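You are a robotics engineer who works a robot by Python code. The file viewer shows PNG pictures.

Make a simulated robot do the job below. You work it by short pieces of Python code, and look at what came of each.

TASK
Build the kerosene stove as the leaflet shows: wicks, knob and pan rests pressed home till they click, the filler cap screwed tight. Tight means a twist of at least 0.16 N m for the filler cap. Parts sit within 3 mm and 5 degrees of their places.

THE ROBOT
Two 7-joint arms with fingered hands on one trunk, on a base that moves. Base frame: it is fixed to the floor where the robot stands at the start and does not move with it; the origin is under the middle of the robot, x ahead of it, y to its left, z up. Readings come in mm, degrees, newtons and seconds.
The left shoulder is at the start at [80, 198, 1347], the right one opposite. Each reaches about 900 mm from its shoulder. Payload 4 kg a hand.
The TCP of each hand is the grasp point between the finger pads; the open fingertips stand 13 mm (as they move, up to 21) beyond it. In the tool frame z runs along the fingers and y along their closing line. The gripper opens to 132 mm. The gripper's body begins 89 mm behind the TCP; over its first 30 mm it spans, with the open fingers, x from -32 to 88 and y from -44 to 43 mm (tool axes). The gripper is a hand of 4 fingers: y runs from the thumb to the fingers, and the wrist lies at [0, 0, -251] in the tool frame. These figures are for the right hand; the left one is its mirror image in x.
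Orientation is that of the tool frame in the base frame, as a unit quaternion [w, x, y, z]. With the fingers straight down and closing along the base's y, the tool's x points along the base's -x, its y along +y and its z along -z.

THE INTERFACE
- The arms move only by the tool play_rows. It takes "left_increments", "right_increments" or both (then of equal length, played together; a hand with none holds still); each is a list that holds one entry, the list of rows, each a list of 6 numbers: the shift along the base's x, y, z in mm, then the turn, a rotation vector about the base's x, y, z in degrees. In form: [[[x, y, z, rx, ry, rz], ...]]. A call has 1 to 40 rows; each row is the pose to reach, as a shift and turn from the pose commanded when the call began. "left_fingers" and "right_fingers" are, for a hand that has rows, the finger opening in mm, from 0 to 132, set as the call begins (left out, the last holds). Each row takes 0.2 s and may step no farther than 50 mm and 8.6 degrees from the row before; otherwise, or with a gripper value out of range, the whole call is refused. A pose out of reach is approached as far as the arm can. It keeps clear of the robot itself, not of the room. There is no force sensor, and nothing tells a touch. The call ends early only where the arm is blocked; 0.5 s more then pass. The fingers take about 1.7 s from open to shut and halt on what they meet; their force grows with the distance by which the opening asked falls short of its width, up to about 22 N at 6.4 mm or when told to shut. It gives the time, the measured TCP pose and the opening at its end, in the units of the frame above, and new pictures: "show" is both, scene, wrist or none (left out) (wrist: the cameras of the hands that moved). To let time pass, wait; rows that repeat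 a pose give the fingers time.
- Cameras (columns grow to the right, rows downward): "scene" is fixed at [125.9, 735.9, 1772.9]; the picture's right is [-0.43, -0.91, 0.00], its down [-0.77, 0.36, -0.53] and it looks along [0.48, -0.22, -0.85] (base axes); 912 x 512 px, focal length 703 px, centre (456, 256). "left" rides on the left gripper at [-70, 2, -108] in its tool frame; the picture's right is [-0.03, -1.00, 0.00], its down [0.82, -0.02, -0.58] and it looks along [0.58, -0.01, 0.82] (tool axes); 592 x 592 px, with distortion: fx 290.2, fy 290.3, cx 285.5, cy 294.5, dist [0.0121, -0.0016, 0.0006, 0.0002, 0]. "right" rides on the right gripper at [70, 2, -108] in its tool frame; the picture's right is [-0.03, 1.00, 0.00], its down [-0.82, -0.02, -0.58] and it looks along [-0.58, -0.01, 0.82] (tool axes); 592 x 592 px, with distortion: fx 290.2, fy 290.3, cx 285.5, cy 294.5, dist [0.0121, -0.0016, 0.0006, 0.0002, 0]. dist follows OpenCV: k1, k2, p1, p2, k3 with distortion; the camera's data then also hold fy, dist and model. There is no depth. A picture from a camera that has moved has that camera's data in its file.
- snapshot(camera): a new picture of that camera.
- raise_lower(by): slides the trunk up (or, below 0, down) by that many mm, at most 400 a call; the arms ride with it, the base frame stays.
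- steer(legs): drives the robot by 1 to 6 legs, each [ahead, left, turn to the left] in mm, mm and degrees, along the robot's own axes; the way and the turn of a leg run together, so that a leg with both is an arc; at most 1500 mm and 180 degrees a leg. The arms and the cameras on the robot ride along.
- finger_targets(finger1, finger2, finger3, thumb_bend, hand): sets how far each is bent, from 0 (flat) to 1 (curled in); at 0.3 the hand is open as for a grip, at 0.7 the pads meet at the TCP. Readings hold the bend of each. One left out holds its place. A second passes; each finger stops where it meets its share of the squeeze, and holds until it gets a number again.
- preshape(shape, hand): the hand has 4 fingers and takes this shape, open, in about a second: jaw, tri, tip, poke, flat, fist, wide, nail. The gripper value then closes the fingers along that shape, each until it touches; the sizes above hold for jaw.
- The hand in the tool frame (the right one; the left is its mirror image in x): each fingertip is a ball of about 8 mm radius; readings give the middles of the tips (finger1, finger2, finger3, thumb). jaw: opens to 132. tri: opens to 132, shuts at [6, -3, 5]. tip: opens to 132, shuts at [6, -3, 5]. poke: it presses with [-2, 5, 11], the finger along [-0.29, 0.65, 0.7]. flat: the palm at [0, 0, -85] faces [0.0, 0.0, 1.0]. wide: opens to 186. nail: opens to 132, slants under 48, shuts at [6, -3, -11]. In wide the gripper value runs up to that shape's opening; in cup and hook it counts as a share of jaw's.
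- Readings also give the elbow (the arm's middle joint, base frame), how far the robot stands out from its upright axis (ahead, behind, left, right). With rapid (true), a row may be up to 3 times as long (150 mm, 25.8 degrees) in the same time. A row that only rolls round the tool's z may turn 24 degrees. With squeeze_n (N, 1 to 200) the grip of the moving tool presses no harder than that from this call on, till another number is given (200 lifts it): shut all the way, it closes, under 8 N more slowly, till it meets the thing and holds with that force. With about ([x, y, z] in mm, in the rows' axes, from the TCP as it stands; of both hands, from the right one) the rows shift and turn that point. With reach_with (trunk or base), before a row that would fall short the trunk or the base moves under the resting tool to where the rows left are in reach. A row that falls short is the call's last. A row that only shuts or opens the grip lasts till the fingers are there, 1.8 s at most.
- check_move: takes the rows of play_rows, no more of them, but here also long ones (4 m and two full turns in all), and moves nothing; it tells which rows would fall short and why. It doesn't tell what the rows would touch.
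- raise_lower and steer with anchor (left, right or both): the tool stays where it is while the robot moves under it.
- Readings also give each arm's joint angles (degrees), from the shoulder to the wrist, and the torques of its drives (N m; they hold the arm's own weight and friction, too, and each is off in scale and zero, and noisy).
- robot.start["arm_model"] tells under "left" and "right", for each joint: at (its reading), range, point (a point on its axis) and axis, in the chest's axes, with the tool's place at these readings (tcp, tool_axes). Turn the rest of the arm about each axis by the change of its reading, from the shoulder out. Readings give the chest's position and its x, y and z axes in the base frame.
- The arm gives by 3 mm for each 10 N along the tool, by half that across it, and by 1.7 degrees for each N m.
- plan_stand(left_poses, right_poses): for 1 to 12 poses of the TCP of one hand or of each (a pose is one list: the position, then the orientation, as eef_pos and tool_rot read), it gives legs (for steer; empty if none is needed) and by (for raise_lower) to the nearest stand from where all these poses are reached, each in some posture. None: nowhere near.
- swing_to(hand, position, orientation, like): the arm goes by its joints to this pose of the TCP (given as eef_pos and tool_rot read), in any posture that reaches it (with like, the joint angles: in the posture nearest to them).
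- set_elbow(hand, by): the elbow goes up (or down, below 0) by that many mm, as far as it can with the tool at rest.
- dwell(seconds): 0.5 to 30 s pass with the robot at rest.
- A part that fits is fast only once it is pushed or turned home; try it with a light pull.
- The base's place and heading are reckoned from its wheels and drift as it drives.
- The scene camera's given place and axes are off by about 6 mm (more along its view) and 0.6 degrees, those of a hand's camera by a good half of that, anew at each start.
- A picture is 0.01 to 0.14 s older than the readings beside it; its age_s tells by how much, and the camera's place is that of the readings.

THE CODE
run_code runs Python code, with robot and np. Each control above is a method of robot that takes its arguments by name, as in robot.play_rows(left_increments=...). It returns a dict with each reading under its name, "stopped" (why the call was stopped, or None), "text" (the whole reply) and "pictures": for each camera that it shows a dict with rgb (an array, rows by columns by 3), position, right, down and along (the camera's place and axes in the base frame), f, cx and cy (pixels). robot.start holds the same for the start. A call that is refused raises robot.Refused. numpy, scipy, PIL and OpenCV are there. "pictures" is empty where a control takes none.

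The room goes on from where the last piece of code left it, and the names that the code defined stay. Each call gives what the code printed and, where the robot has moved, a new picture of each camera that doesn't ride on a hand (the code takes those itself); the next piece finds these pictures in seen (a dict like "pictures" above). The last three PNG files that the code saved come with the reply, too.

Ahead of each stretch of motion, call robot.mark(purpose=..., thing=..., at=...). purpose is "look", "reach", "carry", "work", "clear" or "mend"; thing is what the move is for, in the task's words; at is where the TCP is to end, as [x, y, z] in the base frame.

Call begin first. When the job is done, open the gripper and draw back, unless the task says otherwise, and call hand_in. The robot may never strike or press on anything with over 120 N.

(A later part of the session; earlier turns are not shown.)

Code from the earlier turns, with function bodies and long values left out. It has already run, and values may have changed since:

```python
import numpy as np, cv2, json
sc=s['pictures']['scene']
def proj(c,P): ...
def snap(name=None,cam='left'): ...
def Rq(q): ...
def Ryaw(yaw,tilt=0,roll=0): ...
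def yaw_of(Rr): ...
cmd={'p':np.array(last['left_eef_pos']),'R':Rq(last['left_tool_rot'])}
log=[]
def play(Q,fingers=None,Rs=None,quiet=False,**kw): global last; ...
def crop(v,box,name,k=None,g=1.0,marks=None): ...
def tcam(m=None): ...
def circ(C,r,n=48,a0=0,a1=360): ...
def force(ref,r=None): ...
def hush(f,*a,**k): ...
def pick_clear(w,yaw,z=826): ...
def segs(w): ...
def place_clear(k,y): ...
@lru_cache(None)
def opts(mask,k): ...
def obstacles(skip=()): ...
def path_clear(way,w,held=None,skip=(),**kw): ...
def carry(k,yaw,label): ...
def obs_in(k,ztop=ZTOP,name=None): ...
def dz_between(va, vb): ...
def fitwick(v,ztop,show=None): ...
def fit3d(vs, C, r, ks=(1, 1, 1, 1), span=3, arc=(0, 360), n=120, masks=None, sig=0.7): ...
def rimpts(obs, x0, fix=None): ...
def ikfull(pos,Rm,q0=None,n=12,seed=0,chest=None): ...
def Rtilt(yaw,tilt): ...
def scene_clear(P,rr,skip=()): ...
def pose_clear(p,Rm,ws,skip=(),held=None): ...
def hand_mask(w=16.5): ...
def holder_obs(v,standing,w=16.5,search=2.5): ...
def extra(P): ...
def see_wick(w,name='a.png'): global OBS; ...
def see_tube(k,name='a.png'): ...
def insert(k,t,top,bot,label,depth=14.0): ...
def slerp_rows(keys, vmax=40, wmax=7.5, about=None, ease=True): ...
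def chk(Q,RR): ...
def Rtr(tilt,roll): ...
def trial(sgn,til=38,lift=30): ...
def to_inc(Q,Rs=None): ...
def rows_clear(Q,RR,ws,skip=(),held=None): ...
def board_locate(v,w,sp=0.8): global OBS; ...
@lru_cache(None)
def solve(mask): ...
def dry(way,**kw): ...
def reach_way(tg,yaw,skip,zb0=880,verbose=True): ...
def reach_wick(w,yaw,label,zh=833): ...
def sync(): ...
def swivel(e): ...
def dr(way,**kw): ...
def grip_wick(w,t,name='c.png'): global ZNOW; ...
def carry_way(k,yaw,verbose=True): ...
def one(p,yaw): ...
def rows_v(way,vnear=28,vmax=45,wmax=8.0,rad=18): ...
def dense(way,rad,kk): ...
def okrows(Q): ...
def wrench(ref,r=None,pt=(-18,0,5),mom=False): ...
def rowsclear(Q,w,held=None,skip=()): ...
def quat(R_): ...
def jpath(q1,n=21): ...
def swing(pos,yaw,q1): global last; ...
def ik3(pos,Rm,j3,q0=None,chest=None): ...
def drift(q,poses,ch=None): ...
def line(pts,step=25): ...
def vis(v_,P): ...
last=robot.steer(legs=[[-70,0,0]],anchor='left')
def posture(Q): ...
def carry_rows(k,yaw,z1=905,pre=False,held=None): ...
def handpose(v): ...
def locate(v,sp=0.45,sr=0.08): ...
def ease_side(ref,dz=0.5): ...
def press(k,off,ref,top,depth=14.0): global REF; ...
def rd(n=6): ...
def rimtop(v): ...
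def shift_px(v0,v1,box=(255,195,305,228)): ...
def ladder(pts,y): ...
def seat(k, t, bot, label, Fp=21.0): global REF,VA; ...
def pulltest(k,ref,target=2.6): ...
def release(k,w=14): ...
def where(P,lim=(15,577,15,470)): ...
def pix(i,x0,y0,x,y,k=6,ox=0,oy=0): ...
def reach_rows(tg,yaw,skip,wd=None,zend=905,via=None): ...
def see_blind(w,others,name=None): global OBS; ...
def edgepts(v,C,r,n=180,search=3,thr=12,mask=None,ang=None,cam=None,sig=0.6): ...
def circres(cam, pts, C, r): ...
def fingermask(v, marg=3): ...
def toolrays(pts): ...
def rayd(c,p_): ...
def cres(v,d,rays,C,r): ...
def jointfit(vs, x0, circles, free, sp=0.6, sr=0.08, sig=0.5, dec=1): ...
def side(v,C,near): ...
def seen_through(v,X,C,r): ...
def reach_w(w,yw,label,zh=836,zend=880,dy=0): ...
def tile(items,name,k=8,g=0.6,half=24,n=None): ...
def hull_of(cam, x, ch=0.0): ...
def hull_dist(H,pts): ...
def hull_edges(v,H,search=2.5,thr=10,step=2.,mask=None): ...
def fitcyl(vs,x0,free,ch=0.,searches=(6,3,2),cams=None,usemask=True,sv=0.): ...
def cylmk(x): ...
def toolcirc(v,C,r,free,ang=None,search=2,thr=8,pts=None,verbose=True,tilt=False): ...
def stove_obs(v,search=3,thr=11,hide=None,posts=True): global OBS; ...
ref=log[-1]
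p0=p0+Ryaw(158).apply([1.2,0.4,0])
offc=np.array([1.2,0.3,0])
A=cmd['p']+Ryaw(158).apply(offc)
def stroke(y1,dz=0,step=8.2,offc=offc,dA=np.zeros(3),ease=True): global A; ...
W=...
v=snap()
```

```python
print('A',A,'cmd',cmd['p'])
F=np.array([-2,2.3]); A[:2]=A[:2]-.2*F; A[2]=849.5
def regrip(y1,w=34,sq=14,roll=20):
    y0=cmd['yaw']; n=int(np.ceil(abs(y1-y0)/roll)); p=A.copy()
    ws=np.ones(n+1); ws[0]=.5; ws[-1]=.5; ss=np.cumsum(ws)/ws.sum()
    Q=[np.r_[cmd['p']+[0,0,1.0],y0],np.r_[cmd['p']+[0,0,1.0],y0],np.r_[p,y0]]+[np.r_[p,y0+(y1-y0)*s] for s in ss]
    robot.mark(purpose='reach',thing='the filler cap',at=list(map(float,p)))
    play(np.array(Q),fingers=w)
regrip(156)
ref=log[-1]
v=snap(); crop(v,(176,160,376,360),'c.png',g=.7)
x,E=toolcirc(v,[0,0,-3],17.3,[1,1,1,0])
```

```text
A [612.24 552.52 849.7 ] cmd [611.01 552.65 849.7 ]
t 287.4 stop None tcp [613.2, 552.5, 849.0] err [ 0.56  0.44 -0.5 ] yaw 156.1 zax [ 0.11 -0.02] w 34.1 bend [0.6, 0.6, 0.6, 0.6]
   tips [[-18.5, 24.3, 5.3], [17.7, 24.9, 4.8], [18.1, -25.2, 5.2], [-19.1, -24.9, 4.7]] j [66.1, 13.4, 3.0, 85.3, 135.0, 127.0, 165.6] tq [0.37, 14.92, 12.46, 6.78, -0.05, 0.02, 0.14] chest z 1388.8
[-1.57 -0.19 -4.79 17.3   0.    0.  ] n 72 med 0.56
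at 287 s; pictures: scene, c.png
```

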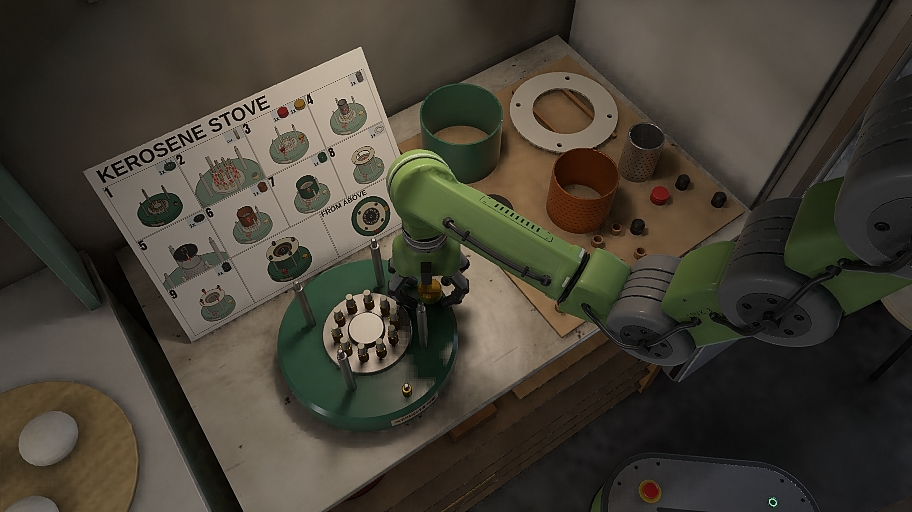

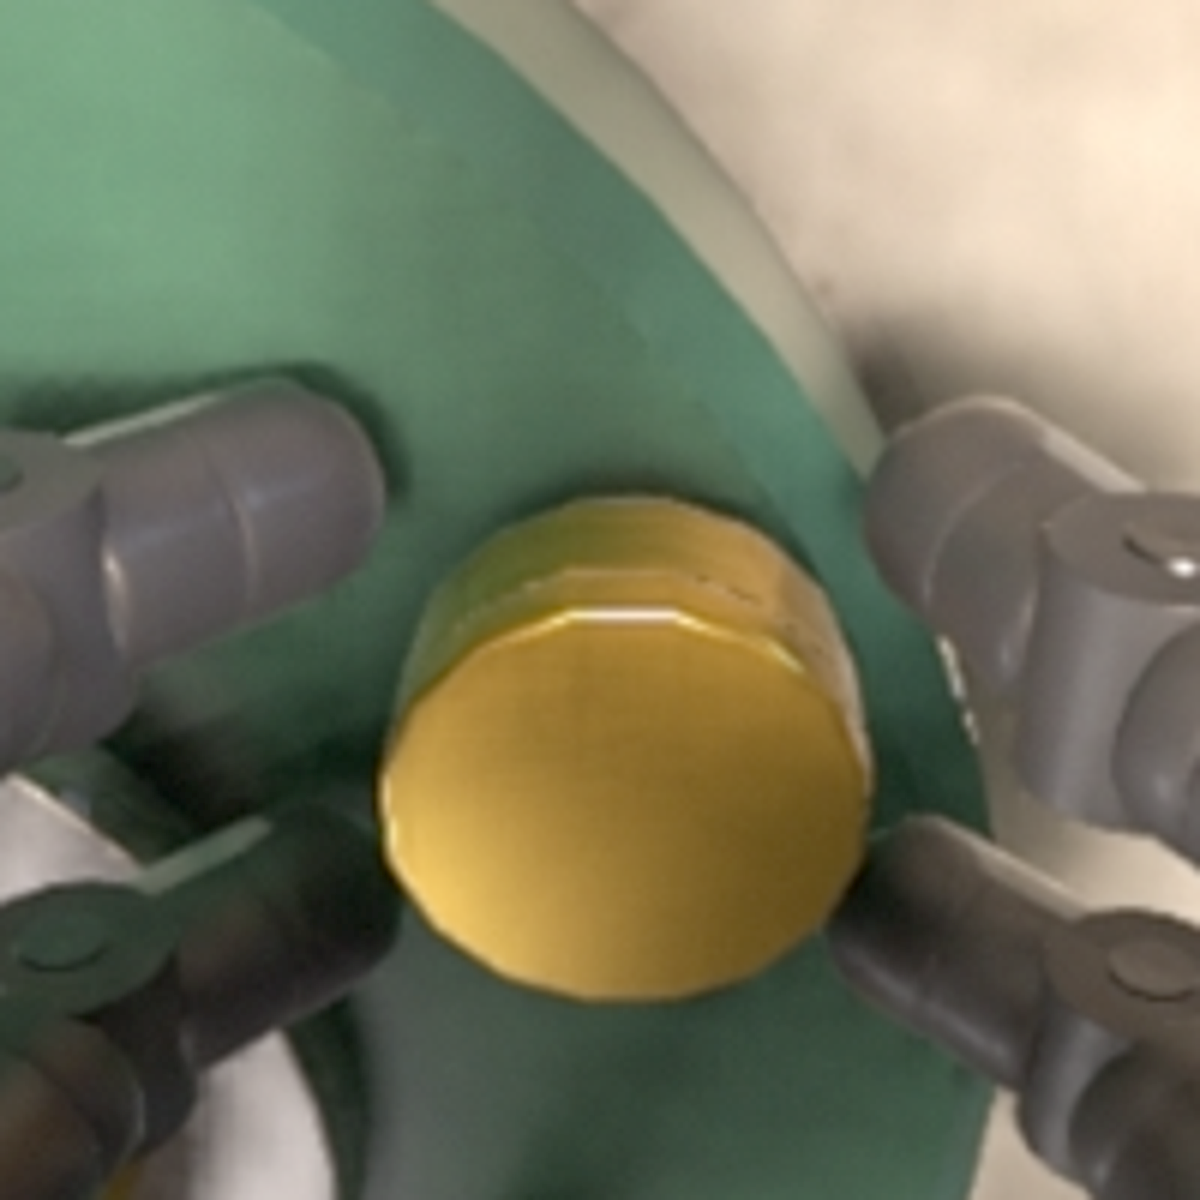

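```python
x,E=toolcirc(v,[1.5,-0.6,-5.],17.3,[1,1,1,0],search=3); x,E=toolcirc(v,x[:3],17.3,[1,1,1,0])
crop(v,(216,220,346,350),'c.png',g=.7,marks=[E,(proj(tcam(),circ(x[:3]+[0,0,16.9],17.5,40)),(0,255,0))])
print('cap top z base',849-x[2]); v_cap2=v; capx2=x
```

```text
[ 0.58 -0.8  -6.16 17.3   0.    0.  ] n 176 med 0.40
[ 0.54 -0.8  -6.21 17.3   0.    0.  ] n 176 med 0.41
cap top z base 855.2074482743295
at 287 s; pictures: c.png
```

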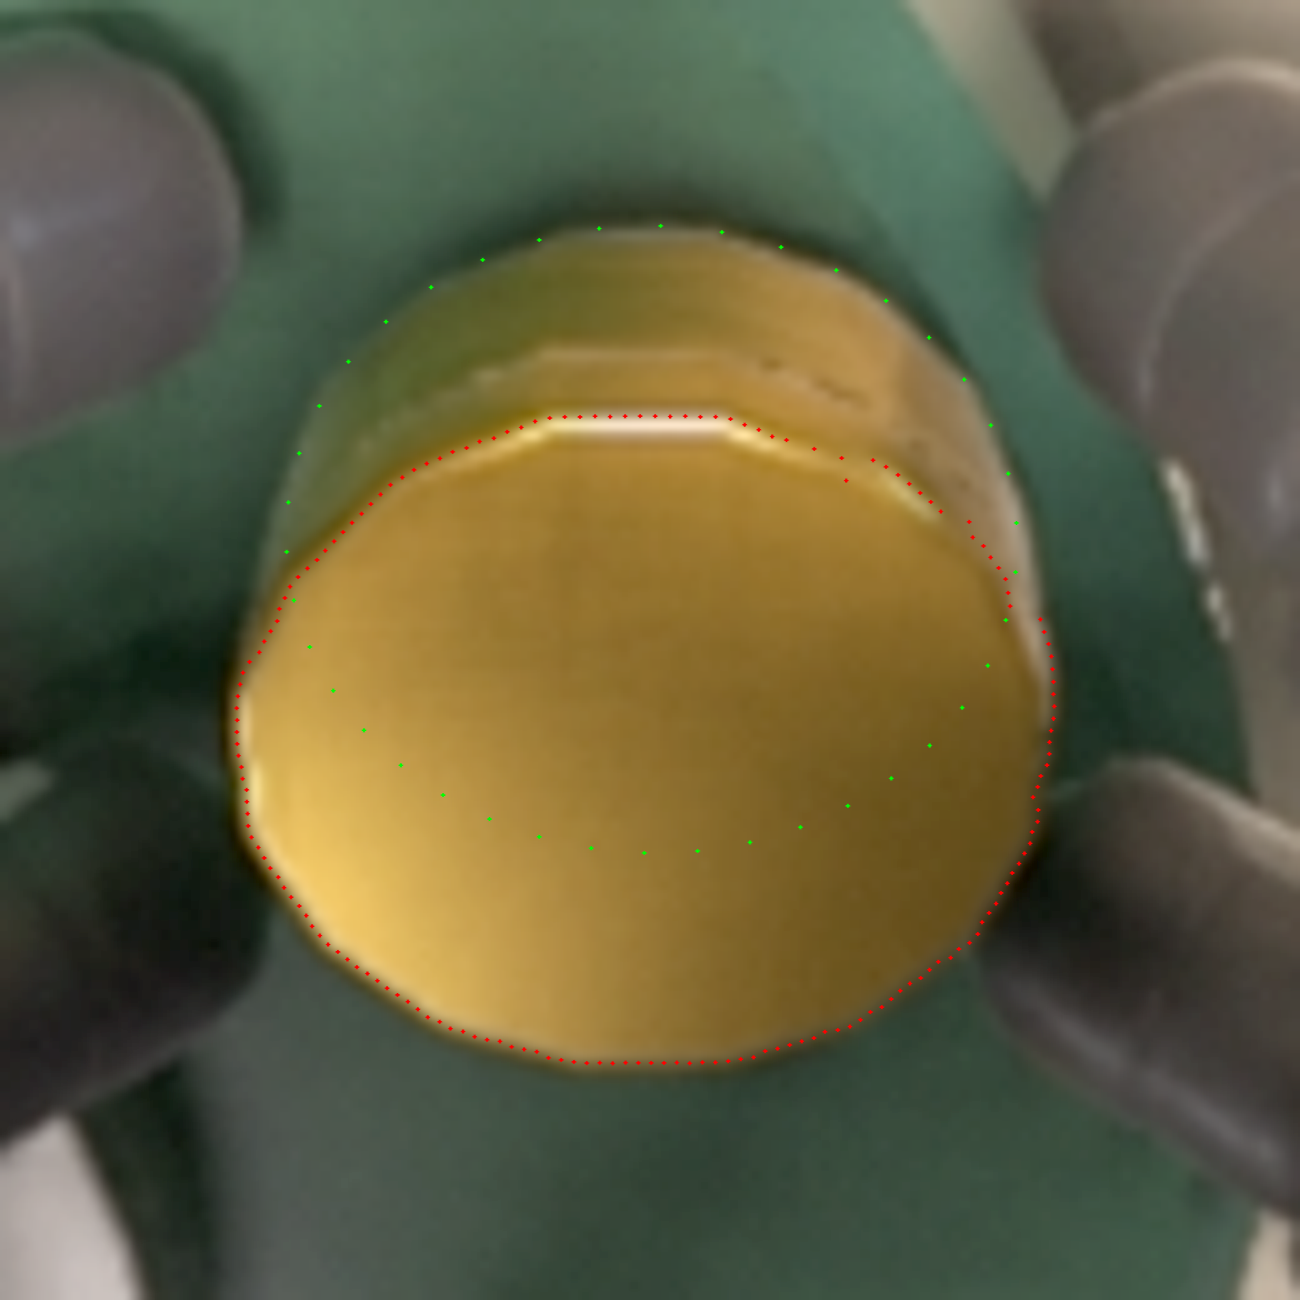

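```python
p=cmd['p']+Ryaw(156).apply([0,-0.5,0])
play(ladder([p],156),fingers=0,squeeze_n=16); print(wrench(ref,pt=(0,0,5),mom=True))
offc=np.array([0.6,0,0]); A=cmd['p']+Ryaw(156).apply(offc)
robot.mark(purpose='work',thing='the filler cap',at=list(map(float,cmd['p'])))
W=stroke(107,dz=-1.2,offc=offc)
for y_ in [74,50,26,8]:
    if abs(W[3])>.10 or np.hypot(*W[:2])>5: break
    F=Ryaw(cmd['yaw']).apply(W[:3]); W=stroke(y_,dz=-0.25,offc=offc,dA=np.r_[-.2*F[:2],0])
v=snap(); crop(v,(176,160,376,360),'c.png',g=.7)
x,E=toolcirc(v,[.5,0,-6],17.3,[1,1,1,0])
```

```text
t 288.7 stop None tcp [613.0, 552.1, 848.6] err [ 0.56  0.5  -0.9 ] yaw 155.9 zax [-0.11  0.02] w 12.6 bend [0.67, 0.67, 0.66, 0.66]
   tips [[-17.7, 13.7, 5.2], [17.7, 14.1, 4.7], [18.3, -13.8, 5.1], [-19.4, -12.8, 4.5]] j [66.0, 13.2, 3.0, 85.5, 135.0, 127.0, 165.4] tq [1.2, 15.94, 13.52, 7.45, -0.05, -0.08, 0.16] chest z 1388.7
[-0.15  0.58 -1.85 -0.03]
yaw 107 meas 107.2 [612.3, 551.2, 847.7] W [-0.04 -1.51 -0.15  0.03] tq7 0.09 Fbase [-1.4 -0.5  0.2] [[-17.5, 11.9, 4.5], [17.6, 13.0, 5.0], [18.3, -13.9, 3.9], [-19.3, -8.8, 3.3]]
yaw 74 meas 74.1 [611.9, 550.9, 847.4] W [ 1.33 -3.79 -0.99  0.03] tq7 0.1 Fbase [-3.3  2.3  1. ] [[-17.5, 11.9, 4.5], [17.6, 13.0, 5.0], [18.3, -13.9, 3.9], [-19.3, -8.8, 3.3]]
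yaw 50 meas 50.1 [611.6, 550.9, 845.9] W [ 1.36 -1.74 -1.13  0.07] tq7 0.06 Fbase [-0.5  2.2  1.1] [[-17.5, 11.9, 4.5], [17.6, 13.0, 5.0], [18.3, -13.9, 3.9], [-19.3, -8.8, 3.3]]
yaw 26 meas 25.9 [611.2, 551.0, 845.8] W [ 1.27 -2.11 -2.12  0.08] tq7 0.06 Fbase [0.2 2.5 2.1] [[-17.5, 11.9, 4.5], [17.6, 13.0, 5.0], [18.3, -13.9, 3.9], [-19.3, -8.8, 3.3]]
yaw 8 meas 8.0 [611.1, 551.0, 845.6] W [ 2.43 -0.73 -1.05  0.04] tq7 0.09 Fbase [2.3 1.1 1.1] [[-17.5, 11.9, 4.5], [17.6, 13.0, 5.0], [18.3, -13.9, 3.9], [-19.3, -8.8, 3.3]]
[ 0.35 -0.52 -7.63 17.3   0.    0.  ] n 149 med 0.35
at 294 s; pictures: scene, c.png
```

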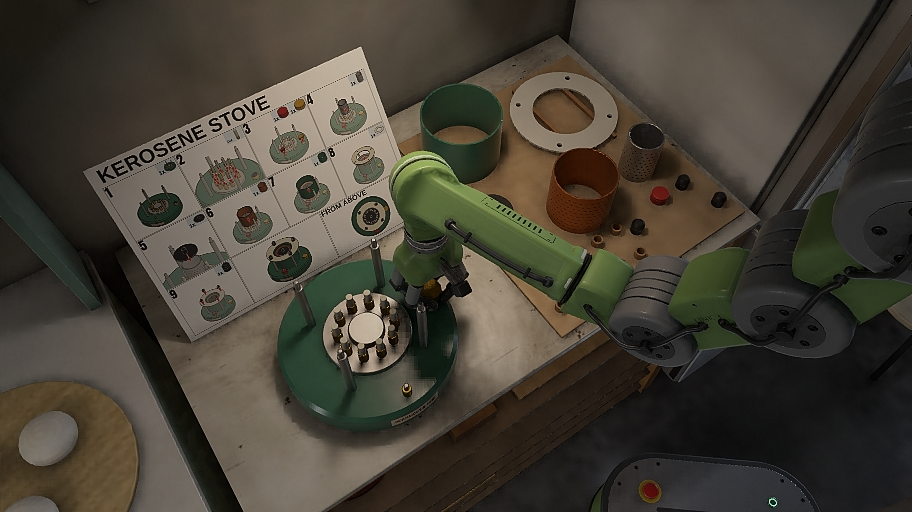

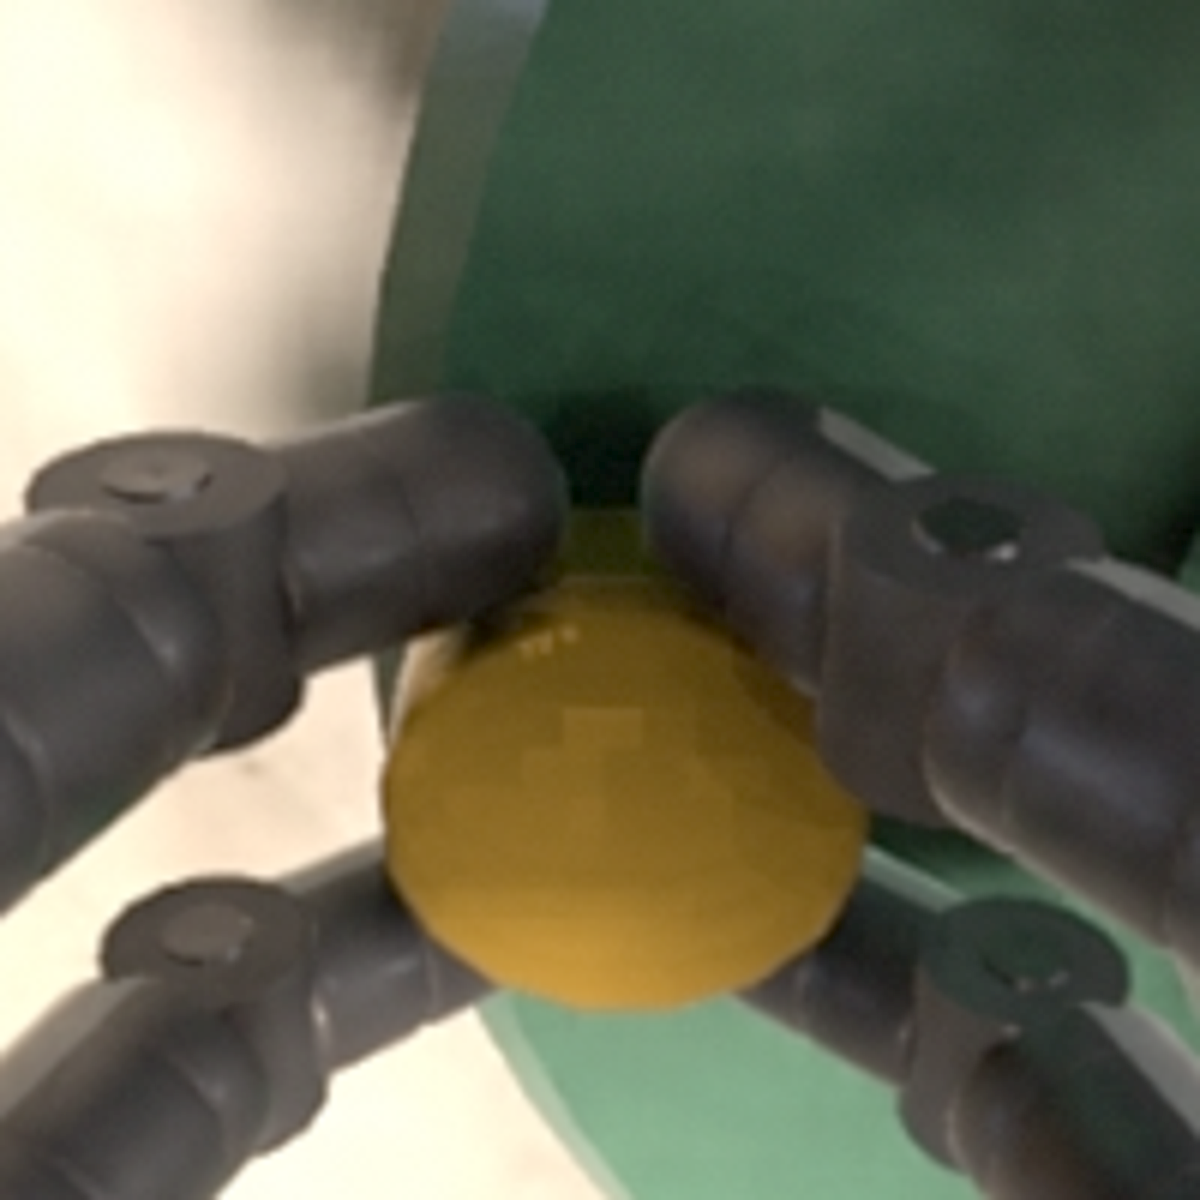

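```python
print(A); A=np.array([612.1,551.9,848.6])
regrip(156)
ref=log[-1]
v=snap(); x,E=toolcirc(v,[0.5,-0.3,-5.],17.3,[1,1,1,0],search=3); x,E=toolcirc(v,x[:3],17.3,[1,1,1,0])
crop(v,(216,220,346,350),'c.png',g=.7,marks=[E]); print('cap top',last['left_eef_pos'][2]-x[2])
print(shift_px(sc,snap(cam='scene'),(275,385,400,435)))
```

```text
[612.88 550.56 847.3 ]
t 297.2 stop None tcp [612.6, 550.8, 848.7] err [ 0.5 -1.1  0.1] yaw 156.1 zax [-0.31  0.18] w 34.3 bend [0.6, 0.6, 0.6, 0.6]
   tips [[-18.1, 24.8, 5.3], [17.9, 24.6, 4.3], [18.3, -25.1, 5.2], [-17.7, -24.8, 5.1]] j [65.9, 12.5, 5.2, 84.6, 133.8, 128.4, 164.9] tq [1.2, 15.17, 12.72, 6.27, -0.17, 0.11, 0.04] chest z 1384.2
[ 0.58 -0.09 -4.88 17.3   0.    0.  ] n 176 med 0.50
[ 0.55 -0.1  -4.91 17.3   0.    0.  ] n 175 med 0.47
cap top 853.6082200599706
(array([ 0.38, -0.17]), 0.96)
at 297 s; pictures: scene, c.png
```

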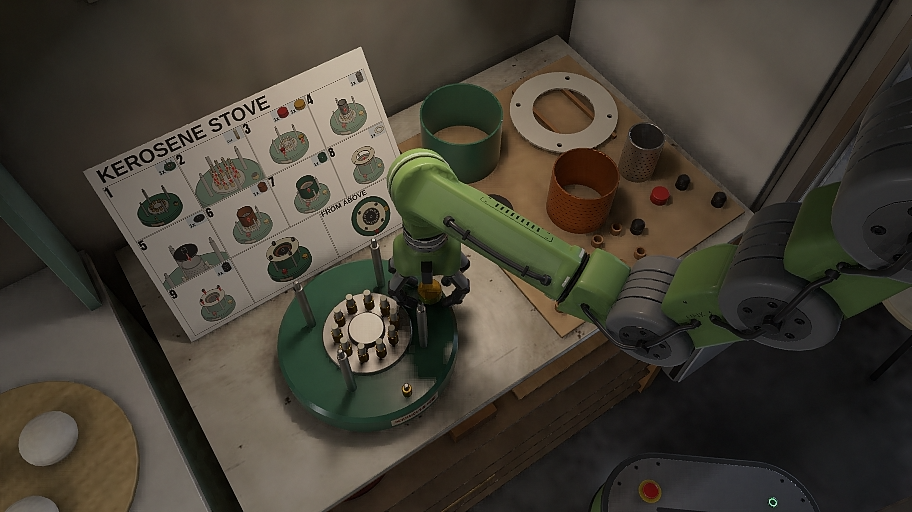

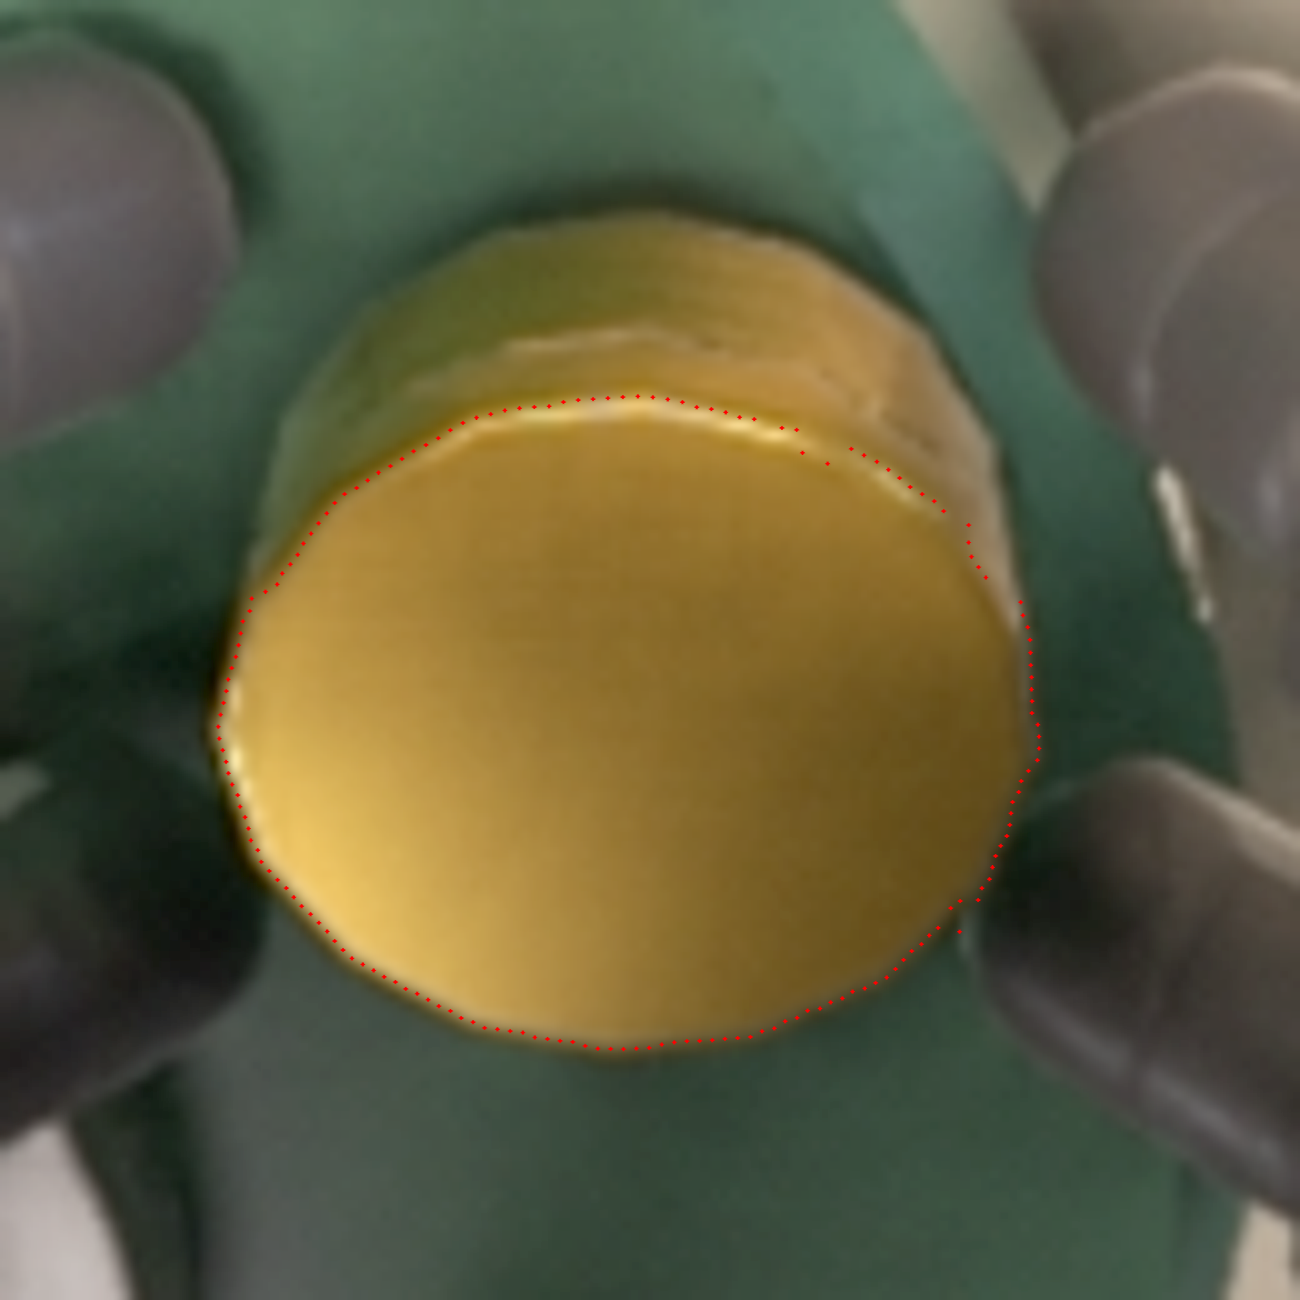

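```python
play(ladder([cmd['p']],156),fingers=0,squeeze_n=18); print(wrench(ref,pt=(0,0,5),mom=True))
offc=np.array([0.5,-.2,0]); A=cmd['p']+Ryaw(156).apply(offc)
robot.mark(purpose='work',thing='the filler cap',at=list(map(float,cmd['p'])))
for y_ in [140,124,108,92,76,60,44,28,12]:
    W=stroke(y_,dz=-0.2,offc=offc)
    if abs(last['left_joint torques'][6]-0.1)>.15 or np.hypot(*W[:2])>6: break
v=snap(); crop(v,(176,160,376,360),'c.png',g=.7)
x,E=toolcirc(v,[.5,0,-5],17.3,[1,1,1,0])
```

```text
t 299.2 stop None tcp [613.5, 552.4, 846.5] err [ 1.4  0.5 -2.1] yaw 156.0 zax [-0.47 -0.02] w 13.4 bend [0.68, 0.67, 0.67, 0.67]
   tips [[-17.2, 12.1, 4.2], [17.8, 12.8, 4.3], [17.8, -13.6, 3.7], [-20.0, -8.7, 2.2]] j [65.9, 12.6, 5.1, 84.4, 133.9, 128.2, 164.7] tq [1.35, 18.81, 15.46, 8.37, -0.33, -0.08, 0.07] chest z 1384.5
[ 0.08  0.97 -6.49 -0.03]
yaw 140 meas 140.0 [613.5, 552.2, 846.5] W [-0.76  0.18 -6.75 -0.02] tq7 0.06 Fbase [ 0.7 -0.4  6.8] [[-17.2, 12.1, 4.2], [17.8, 12.8, 4.3], [17.8, -13.6, 3.7], [-20.0, -8.7, 2.2]]
yaw 124 meas 124.1 [613.5, 552.1, 846.4] W [ 1.98  0.93 -7.48 -0.08] tq7 0.1 Fbase [-0.3  2.2  7.5] [[-17.2, 12.1, 4.2], [17.8, 12.8, 4.3], [17.8, -13.6, 3.7], [-20.0, -8.7, 2.2]]
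yaw 108 meas 108.2 [613.4, 551.9, 846.3] W [ 1.12 -1.62 -7.84 -0.05] tq7 0.09 Fbase [-1.9  0.6  7.8] [[-17.2, 12.1, 4.2], [17.8, 12.8, 4.3], [17.8, -13.6, 3.7], [-20.0, -8.7, 2.2]]
yaw 92 meas 92.1 [611.8, 550.8, 847.8] W [ 1.45 -2.18 -7.01 -0.01] tq7 0.05 Fbase [-2.2  1.4  7. ] [[-17.2, 12.1, 4.2], [17.8, 12.8, 4.3], [17.8, -13.6, 3.7], [-20.0, -8.7, 2.2]]
yaw 76 meas 76.2 [611.6, 550.7, 847.7] W [ 0.74 -0.89 -7.36 -0.04] tq7 0.08 Fbase [-0.7  0.9  7.4] [[-17.2, 12.1, 4.2], [17.8, 12.8, 4.3], [17.8, -13.6, 3.7], [-20.0, -8.7, 2.2]]
yaw 60 meas 60.0 [611.3, 550.7, 847.5] W [ 2.11 -2.19 -7.19 -0.05] tq7 0.1 Fbase [-0.8  2.9  7.2] [[-17.2, 12.1, 4.2], [17.8, 12.8, 4.3], [17.8, -13.6, 3.7], [-19.8, -7.9, 3.1]]
yaw 44 meas 44.3 [611.4, 550.4, 846.9] W [ 1.36 -2.88 -6.55 -0.03] tq7 0.06 Fbase [-1.   3.   6.6] [[-17.2, 12.1, 4.2], [17.8, 12.8, 4.3], [17.8, -13.6, 3.7], [-19.8, -7.9, 3.1]]
yaw 28 meas 27.9 [611.3, 550.4, 846.8] W [ 3.5  -1.13 -6.75 -0.07] tq7 0.11 Fbase [2.6 2.6 6.8] [[-17.2, 12.1, 4.2], [17.8, 12.8, 4.3], [17.8, -13.6, 3.7], [-19.8, -7.9, 3.1]]
yaw 12 meas 12.1 [611.1, 550.5, 846.7] W [ 1.94 -2.24 -8.13 -0.01] tq7 0.06 Fbase [1.4 2.6 8.1] [[-17.2, 12.1, 4.2], [17.8, 12.8, 4.3], [17.8, -13.6, 3.7], [-19.8, -7.9, 3.1]]
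[ 0.52 -0.21 -6.26 17.3   0.    0.  ] n 138 med 0.37
at 306 s; pictures: scene, c.png
```

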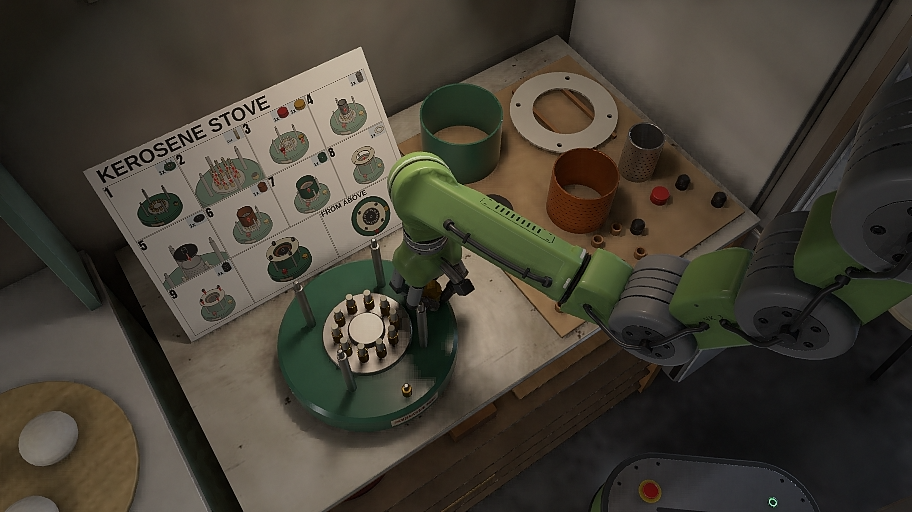

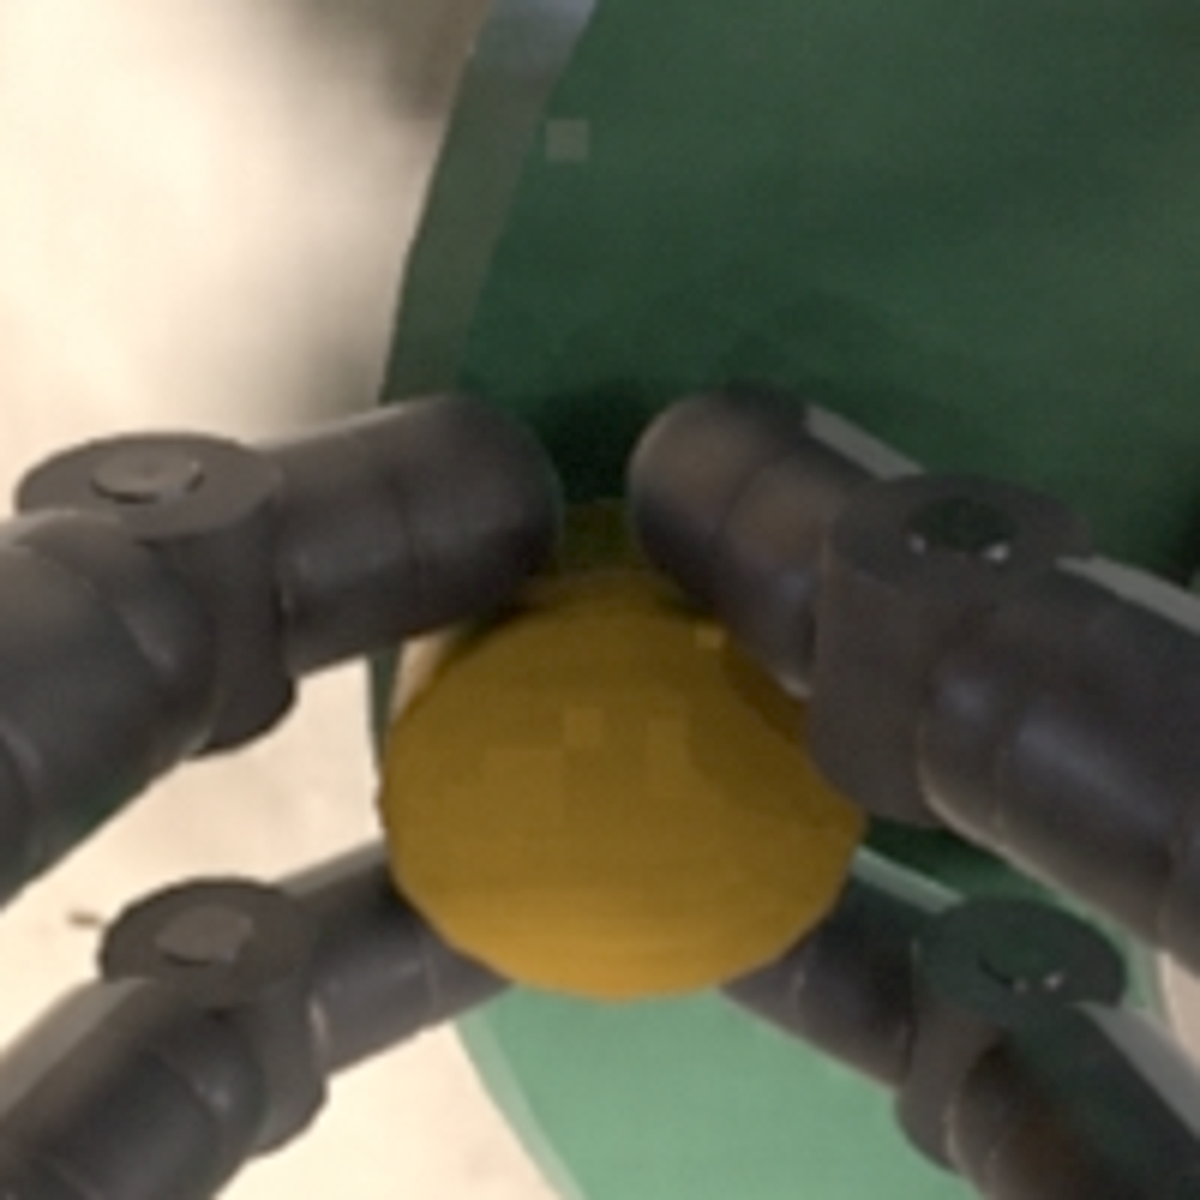

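```python
play(ladder([cmd['p']+[0,0,-1.5]],cmd['yaw']),quiet=True)
A=np.array([612.1,551.7,849.8])
def regrip(y1,w=34,roll=22):
    y0=cmd['yaw']; n=int(np.ceil(abs(y1-y0)/roll)); p=A.copy()
    ws=np.ones(n+1); ws[0]=.5; ws[-1]=.5; ss=np.cumsum(ws)/ws.sum()
    Q=[np.r_[cmd['p']+[0,0,1.0],y0],np.r_[p,y0],np.r_[p,y0]]+[np.r_[p,y0+(y1-y0)*s] for s in ss]
    robot.mark(purpose='reach',thing='the filler cap',at=list(map(float,p)))
    play(np.array(Q),fingers=w)
regrip(156)
ref=log[-1]
v=snap(); x,E=toolcirc(v,[0.5,-0.3,-2.5],17.3,[1,1,1,0],search=3); x,E=toolcirc(v,x[:3],17.3,[1,1,1,0])
crop(v,(216,220,346,350),'c0.png',g=.7,marks=[E]); print('cap top',last['left_eef_pos'][2]-x[2])
if np.hypot(*x[:2])<2.5:
    play(ladder([cmd['p'],cmd['p']+[0,0,-.6],cmd['p']+[0,0,-1.4],cmd['p']+[0,0,-2.2]],156),fingers=0,squeeze_n=18); print(wrench(ref,pt=(0,0,5),mom=True))
    offc=np.array([0.5,-.2,0]); A=cmd['p']+Ryaw(156).apply(offc)
    robot.mark(purpose='work',thing='the filler cap',at=list(map(float,cmd['p'])))
    for y_ in [132,108,84,60,36,12]:
        W=stroke(y_,dz=-0.27,offc=offc)
        if abs(last['left_joint torques'][6]-0.09)>.12 or np.hypot(*W[:2])>6: break
    v=snap(); crop(v,(176,160,376,360),'c.png',g=.7)
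    x,E=toolcirc(v,[.5,0,-4],17.3,[1,1,1,0])
```

```text
t 309.4 stop None tcp [612.1, 550.7, 847.9] err [ 0.  -1.  -1.9] yaw 156.0 zax [-0.3  -0.29] w 33.1 bend [0.6, 0.6, 0.6, 0.6]
   tips [[-17.5, 24.6, 5.2], [17.4, 25.0, 4.9], [18.0, -25.2, 4.6], [-18.2, -25.0, 6.2]] j [66.1, 11.7, 6.9, 83.7, 134.1, 128.4, 164.5] tq [1.18, 15.42, 12.91, 6.86, -0.08, 0.01, 0.13] chest z 1383.1
[ 0.55 -0.55 -3.06 17.3   0.    0.  ] n 177 med 0.35
[ 0.54 -0.55 -3.07 17.3   0.    0.  ] n 175 med 0.34
cap top 850.9652747041443
t 311.1 stop None tcp [612.1, 551.6, 848.2] err [ 0.  -0.1  0.6] yaw 155.9 zax [-0.25 -0.06] w 12.0 bend [0.68, 0.67, 0.67, 0.67]
   tips [[-17.8, 12.2, 5.1], [17.9, 13.5, 4.0], [18.4, -13.3, 4.8], [-18.9, -11.7, 4.1]] j [66.0, 11.7, 6.7, 83.6, 134.3, 128.0, 164.8] tq [1.11, 15.54, 12.73, 6.44, -0.46, -0.16, 0.11] chest z 1384.8
[1.3  0.44 0.56 0.03]
yaw 132 meas 131.9 [611.8, 551.5, 847.8] W [ 0.98  1.52  2.26 -0.01] tq7 0.14 Fbase [ 0.5  1.7 -2.3] [[-17.8, 12.2, 5.1], [17.9, 13.5, 4.0], [18.4, -13.3, 4.8], [-19.5, -10.1, 4.2]]
yaw 108 meas 108.0 [611.1, 551.4, 847.1] W [ 0.86 -0.26  1.64  0.03] tq7 0.11 Fbase [-0.5  0.7 -1.6] [[-17.8, 12.2, 5.1], [17.9, 13.5, 4.0], [18.4, -13.3, 4.8], [-19.5, -10.1, 4.2]]
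yaw 84 meas 83.8 [611.3, 551.6, 846.8] W [-0.19 -0.86  1.5   0.02] tq7 0.12 Fbase [-0.9 -0.1 -1.5] [[-17.8, 12.2, 5.1], [17.3, 12.2, 4.2], [17.6, -13.2, 3.7], [-19.5, -10.1, 4.2]]
yaw 60 meas 60.0 [612.0, 550.0, 847.5] W [-2.36 -1.31  3.05  0.06] tq7 0.08 Fbase [-2.3 -1.4 -3. ] [[-17.8, 12.2, 5.1], [17.3, 12.2, 4.2], [17.6, -13.2, 3.7], [-19.5, -10.1, 4.2]]
yaw 36 meas 35.9 [612.0, 549.9, 847.3] W [-2.15  0.51  2.22  0.07] tq7 0.07 Fbase [-1.4 -1.7 -2.2] [[-17.8, 12.2, 5.1], [17.3, 12.2, 4.2], [17.6, -13.2, 3.7], [-19.5, -10.1, 4.2]]
yaw 12 meas 12.3 [610.9, 550.8, 846.7] W [-1.18 -0.8   3.32  0.09] tq7 0.06 Fbase [-1.3  0.5 -3.3] [[-17.8, 12.2, 5.1], [17.3, 12.2, 4.2], [17.6, -13.2, 3.7], [-18.7, -9.9, 4.8]]
[-0.04 -0.17 -5.43 17.3   0.    0.  ] n 148 med 0.31
at 318 s; pictures: scene, c0.png, c.png
```

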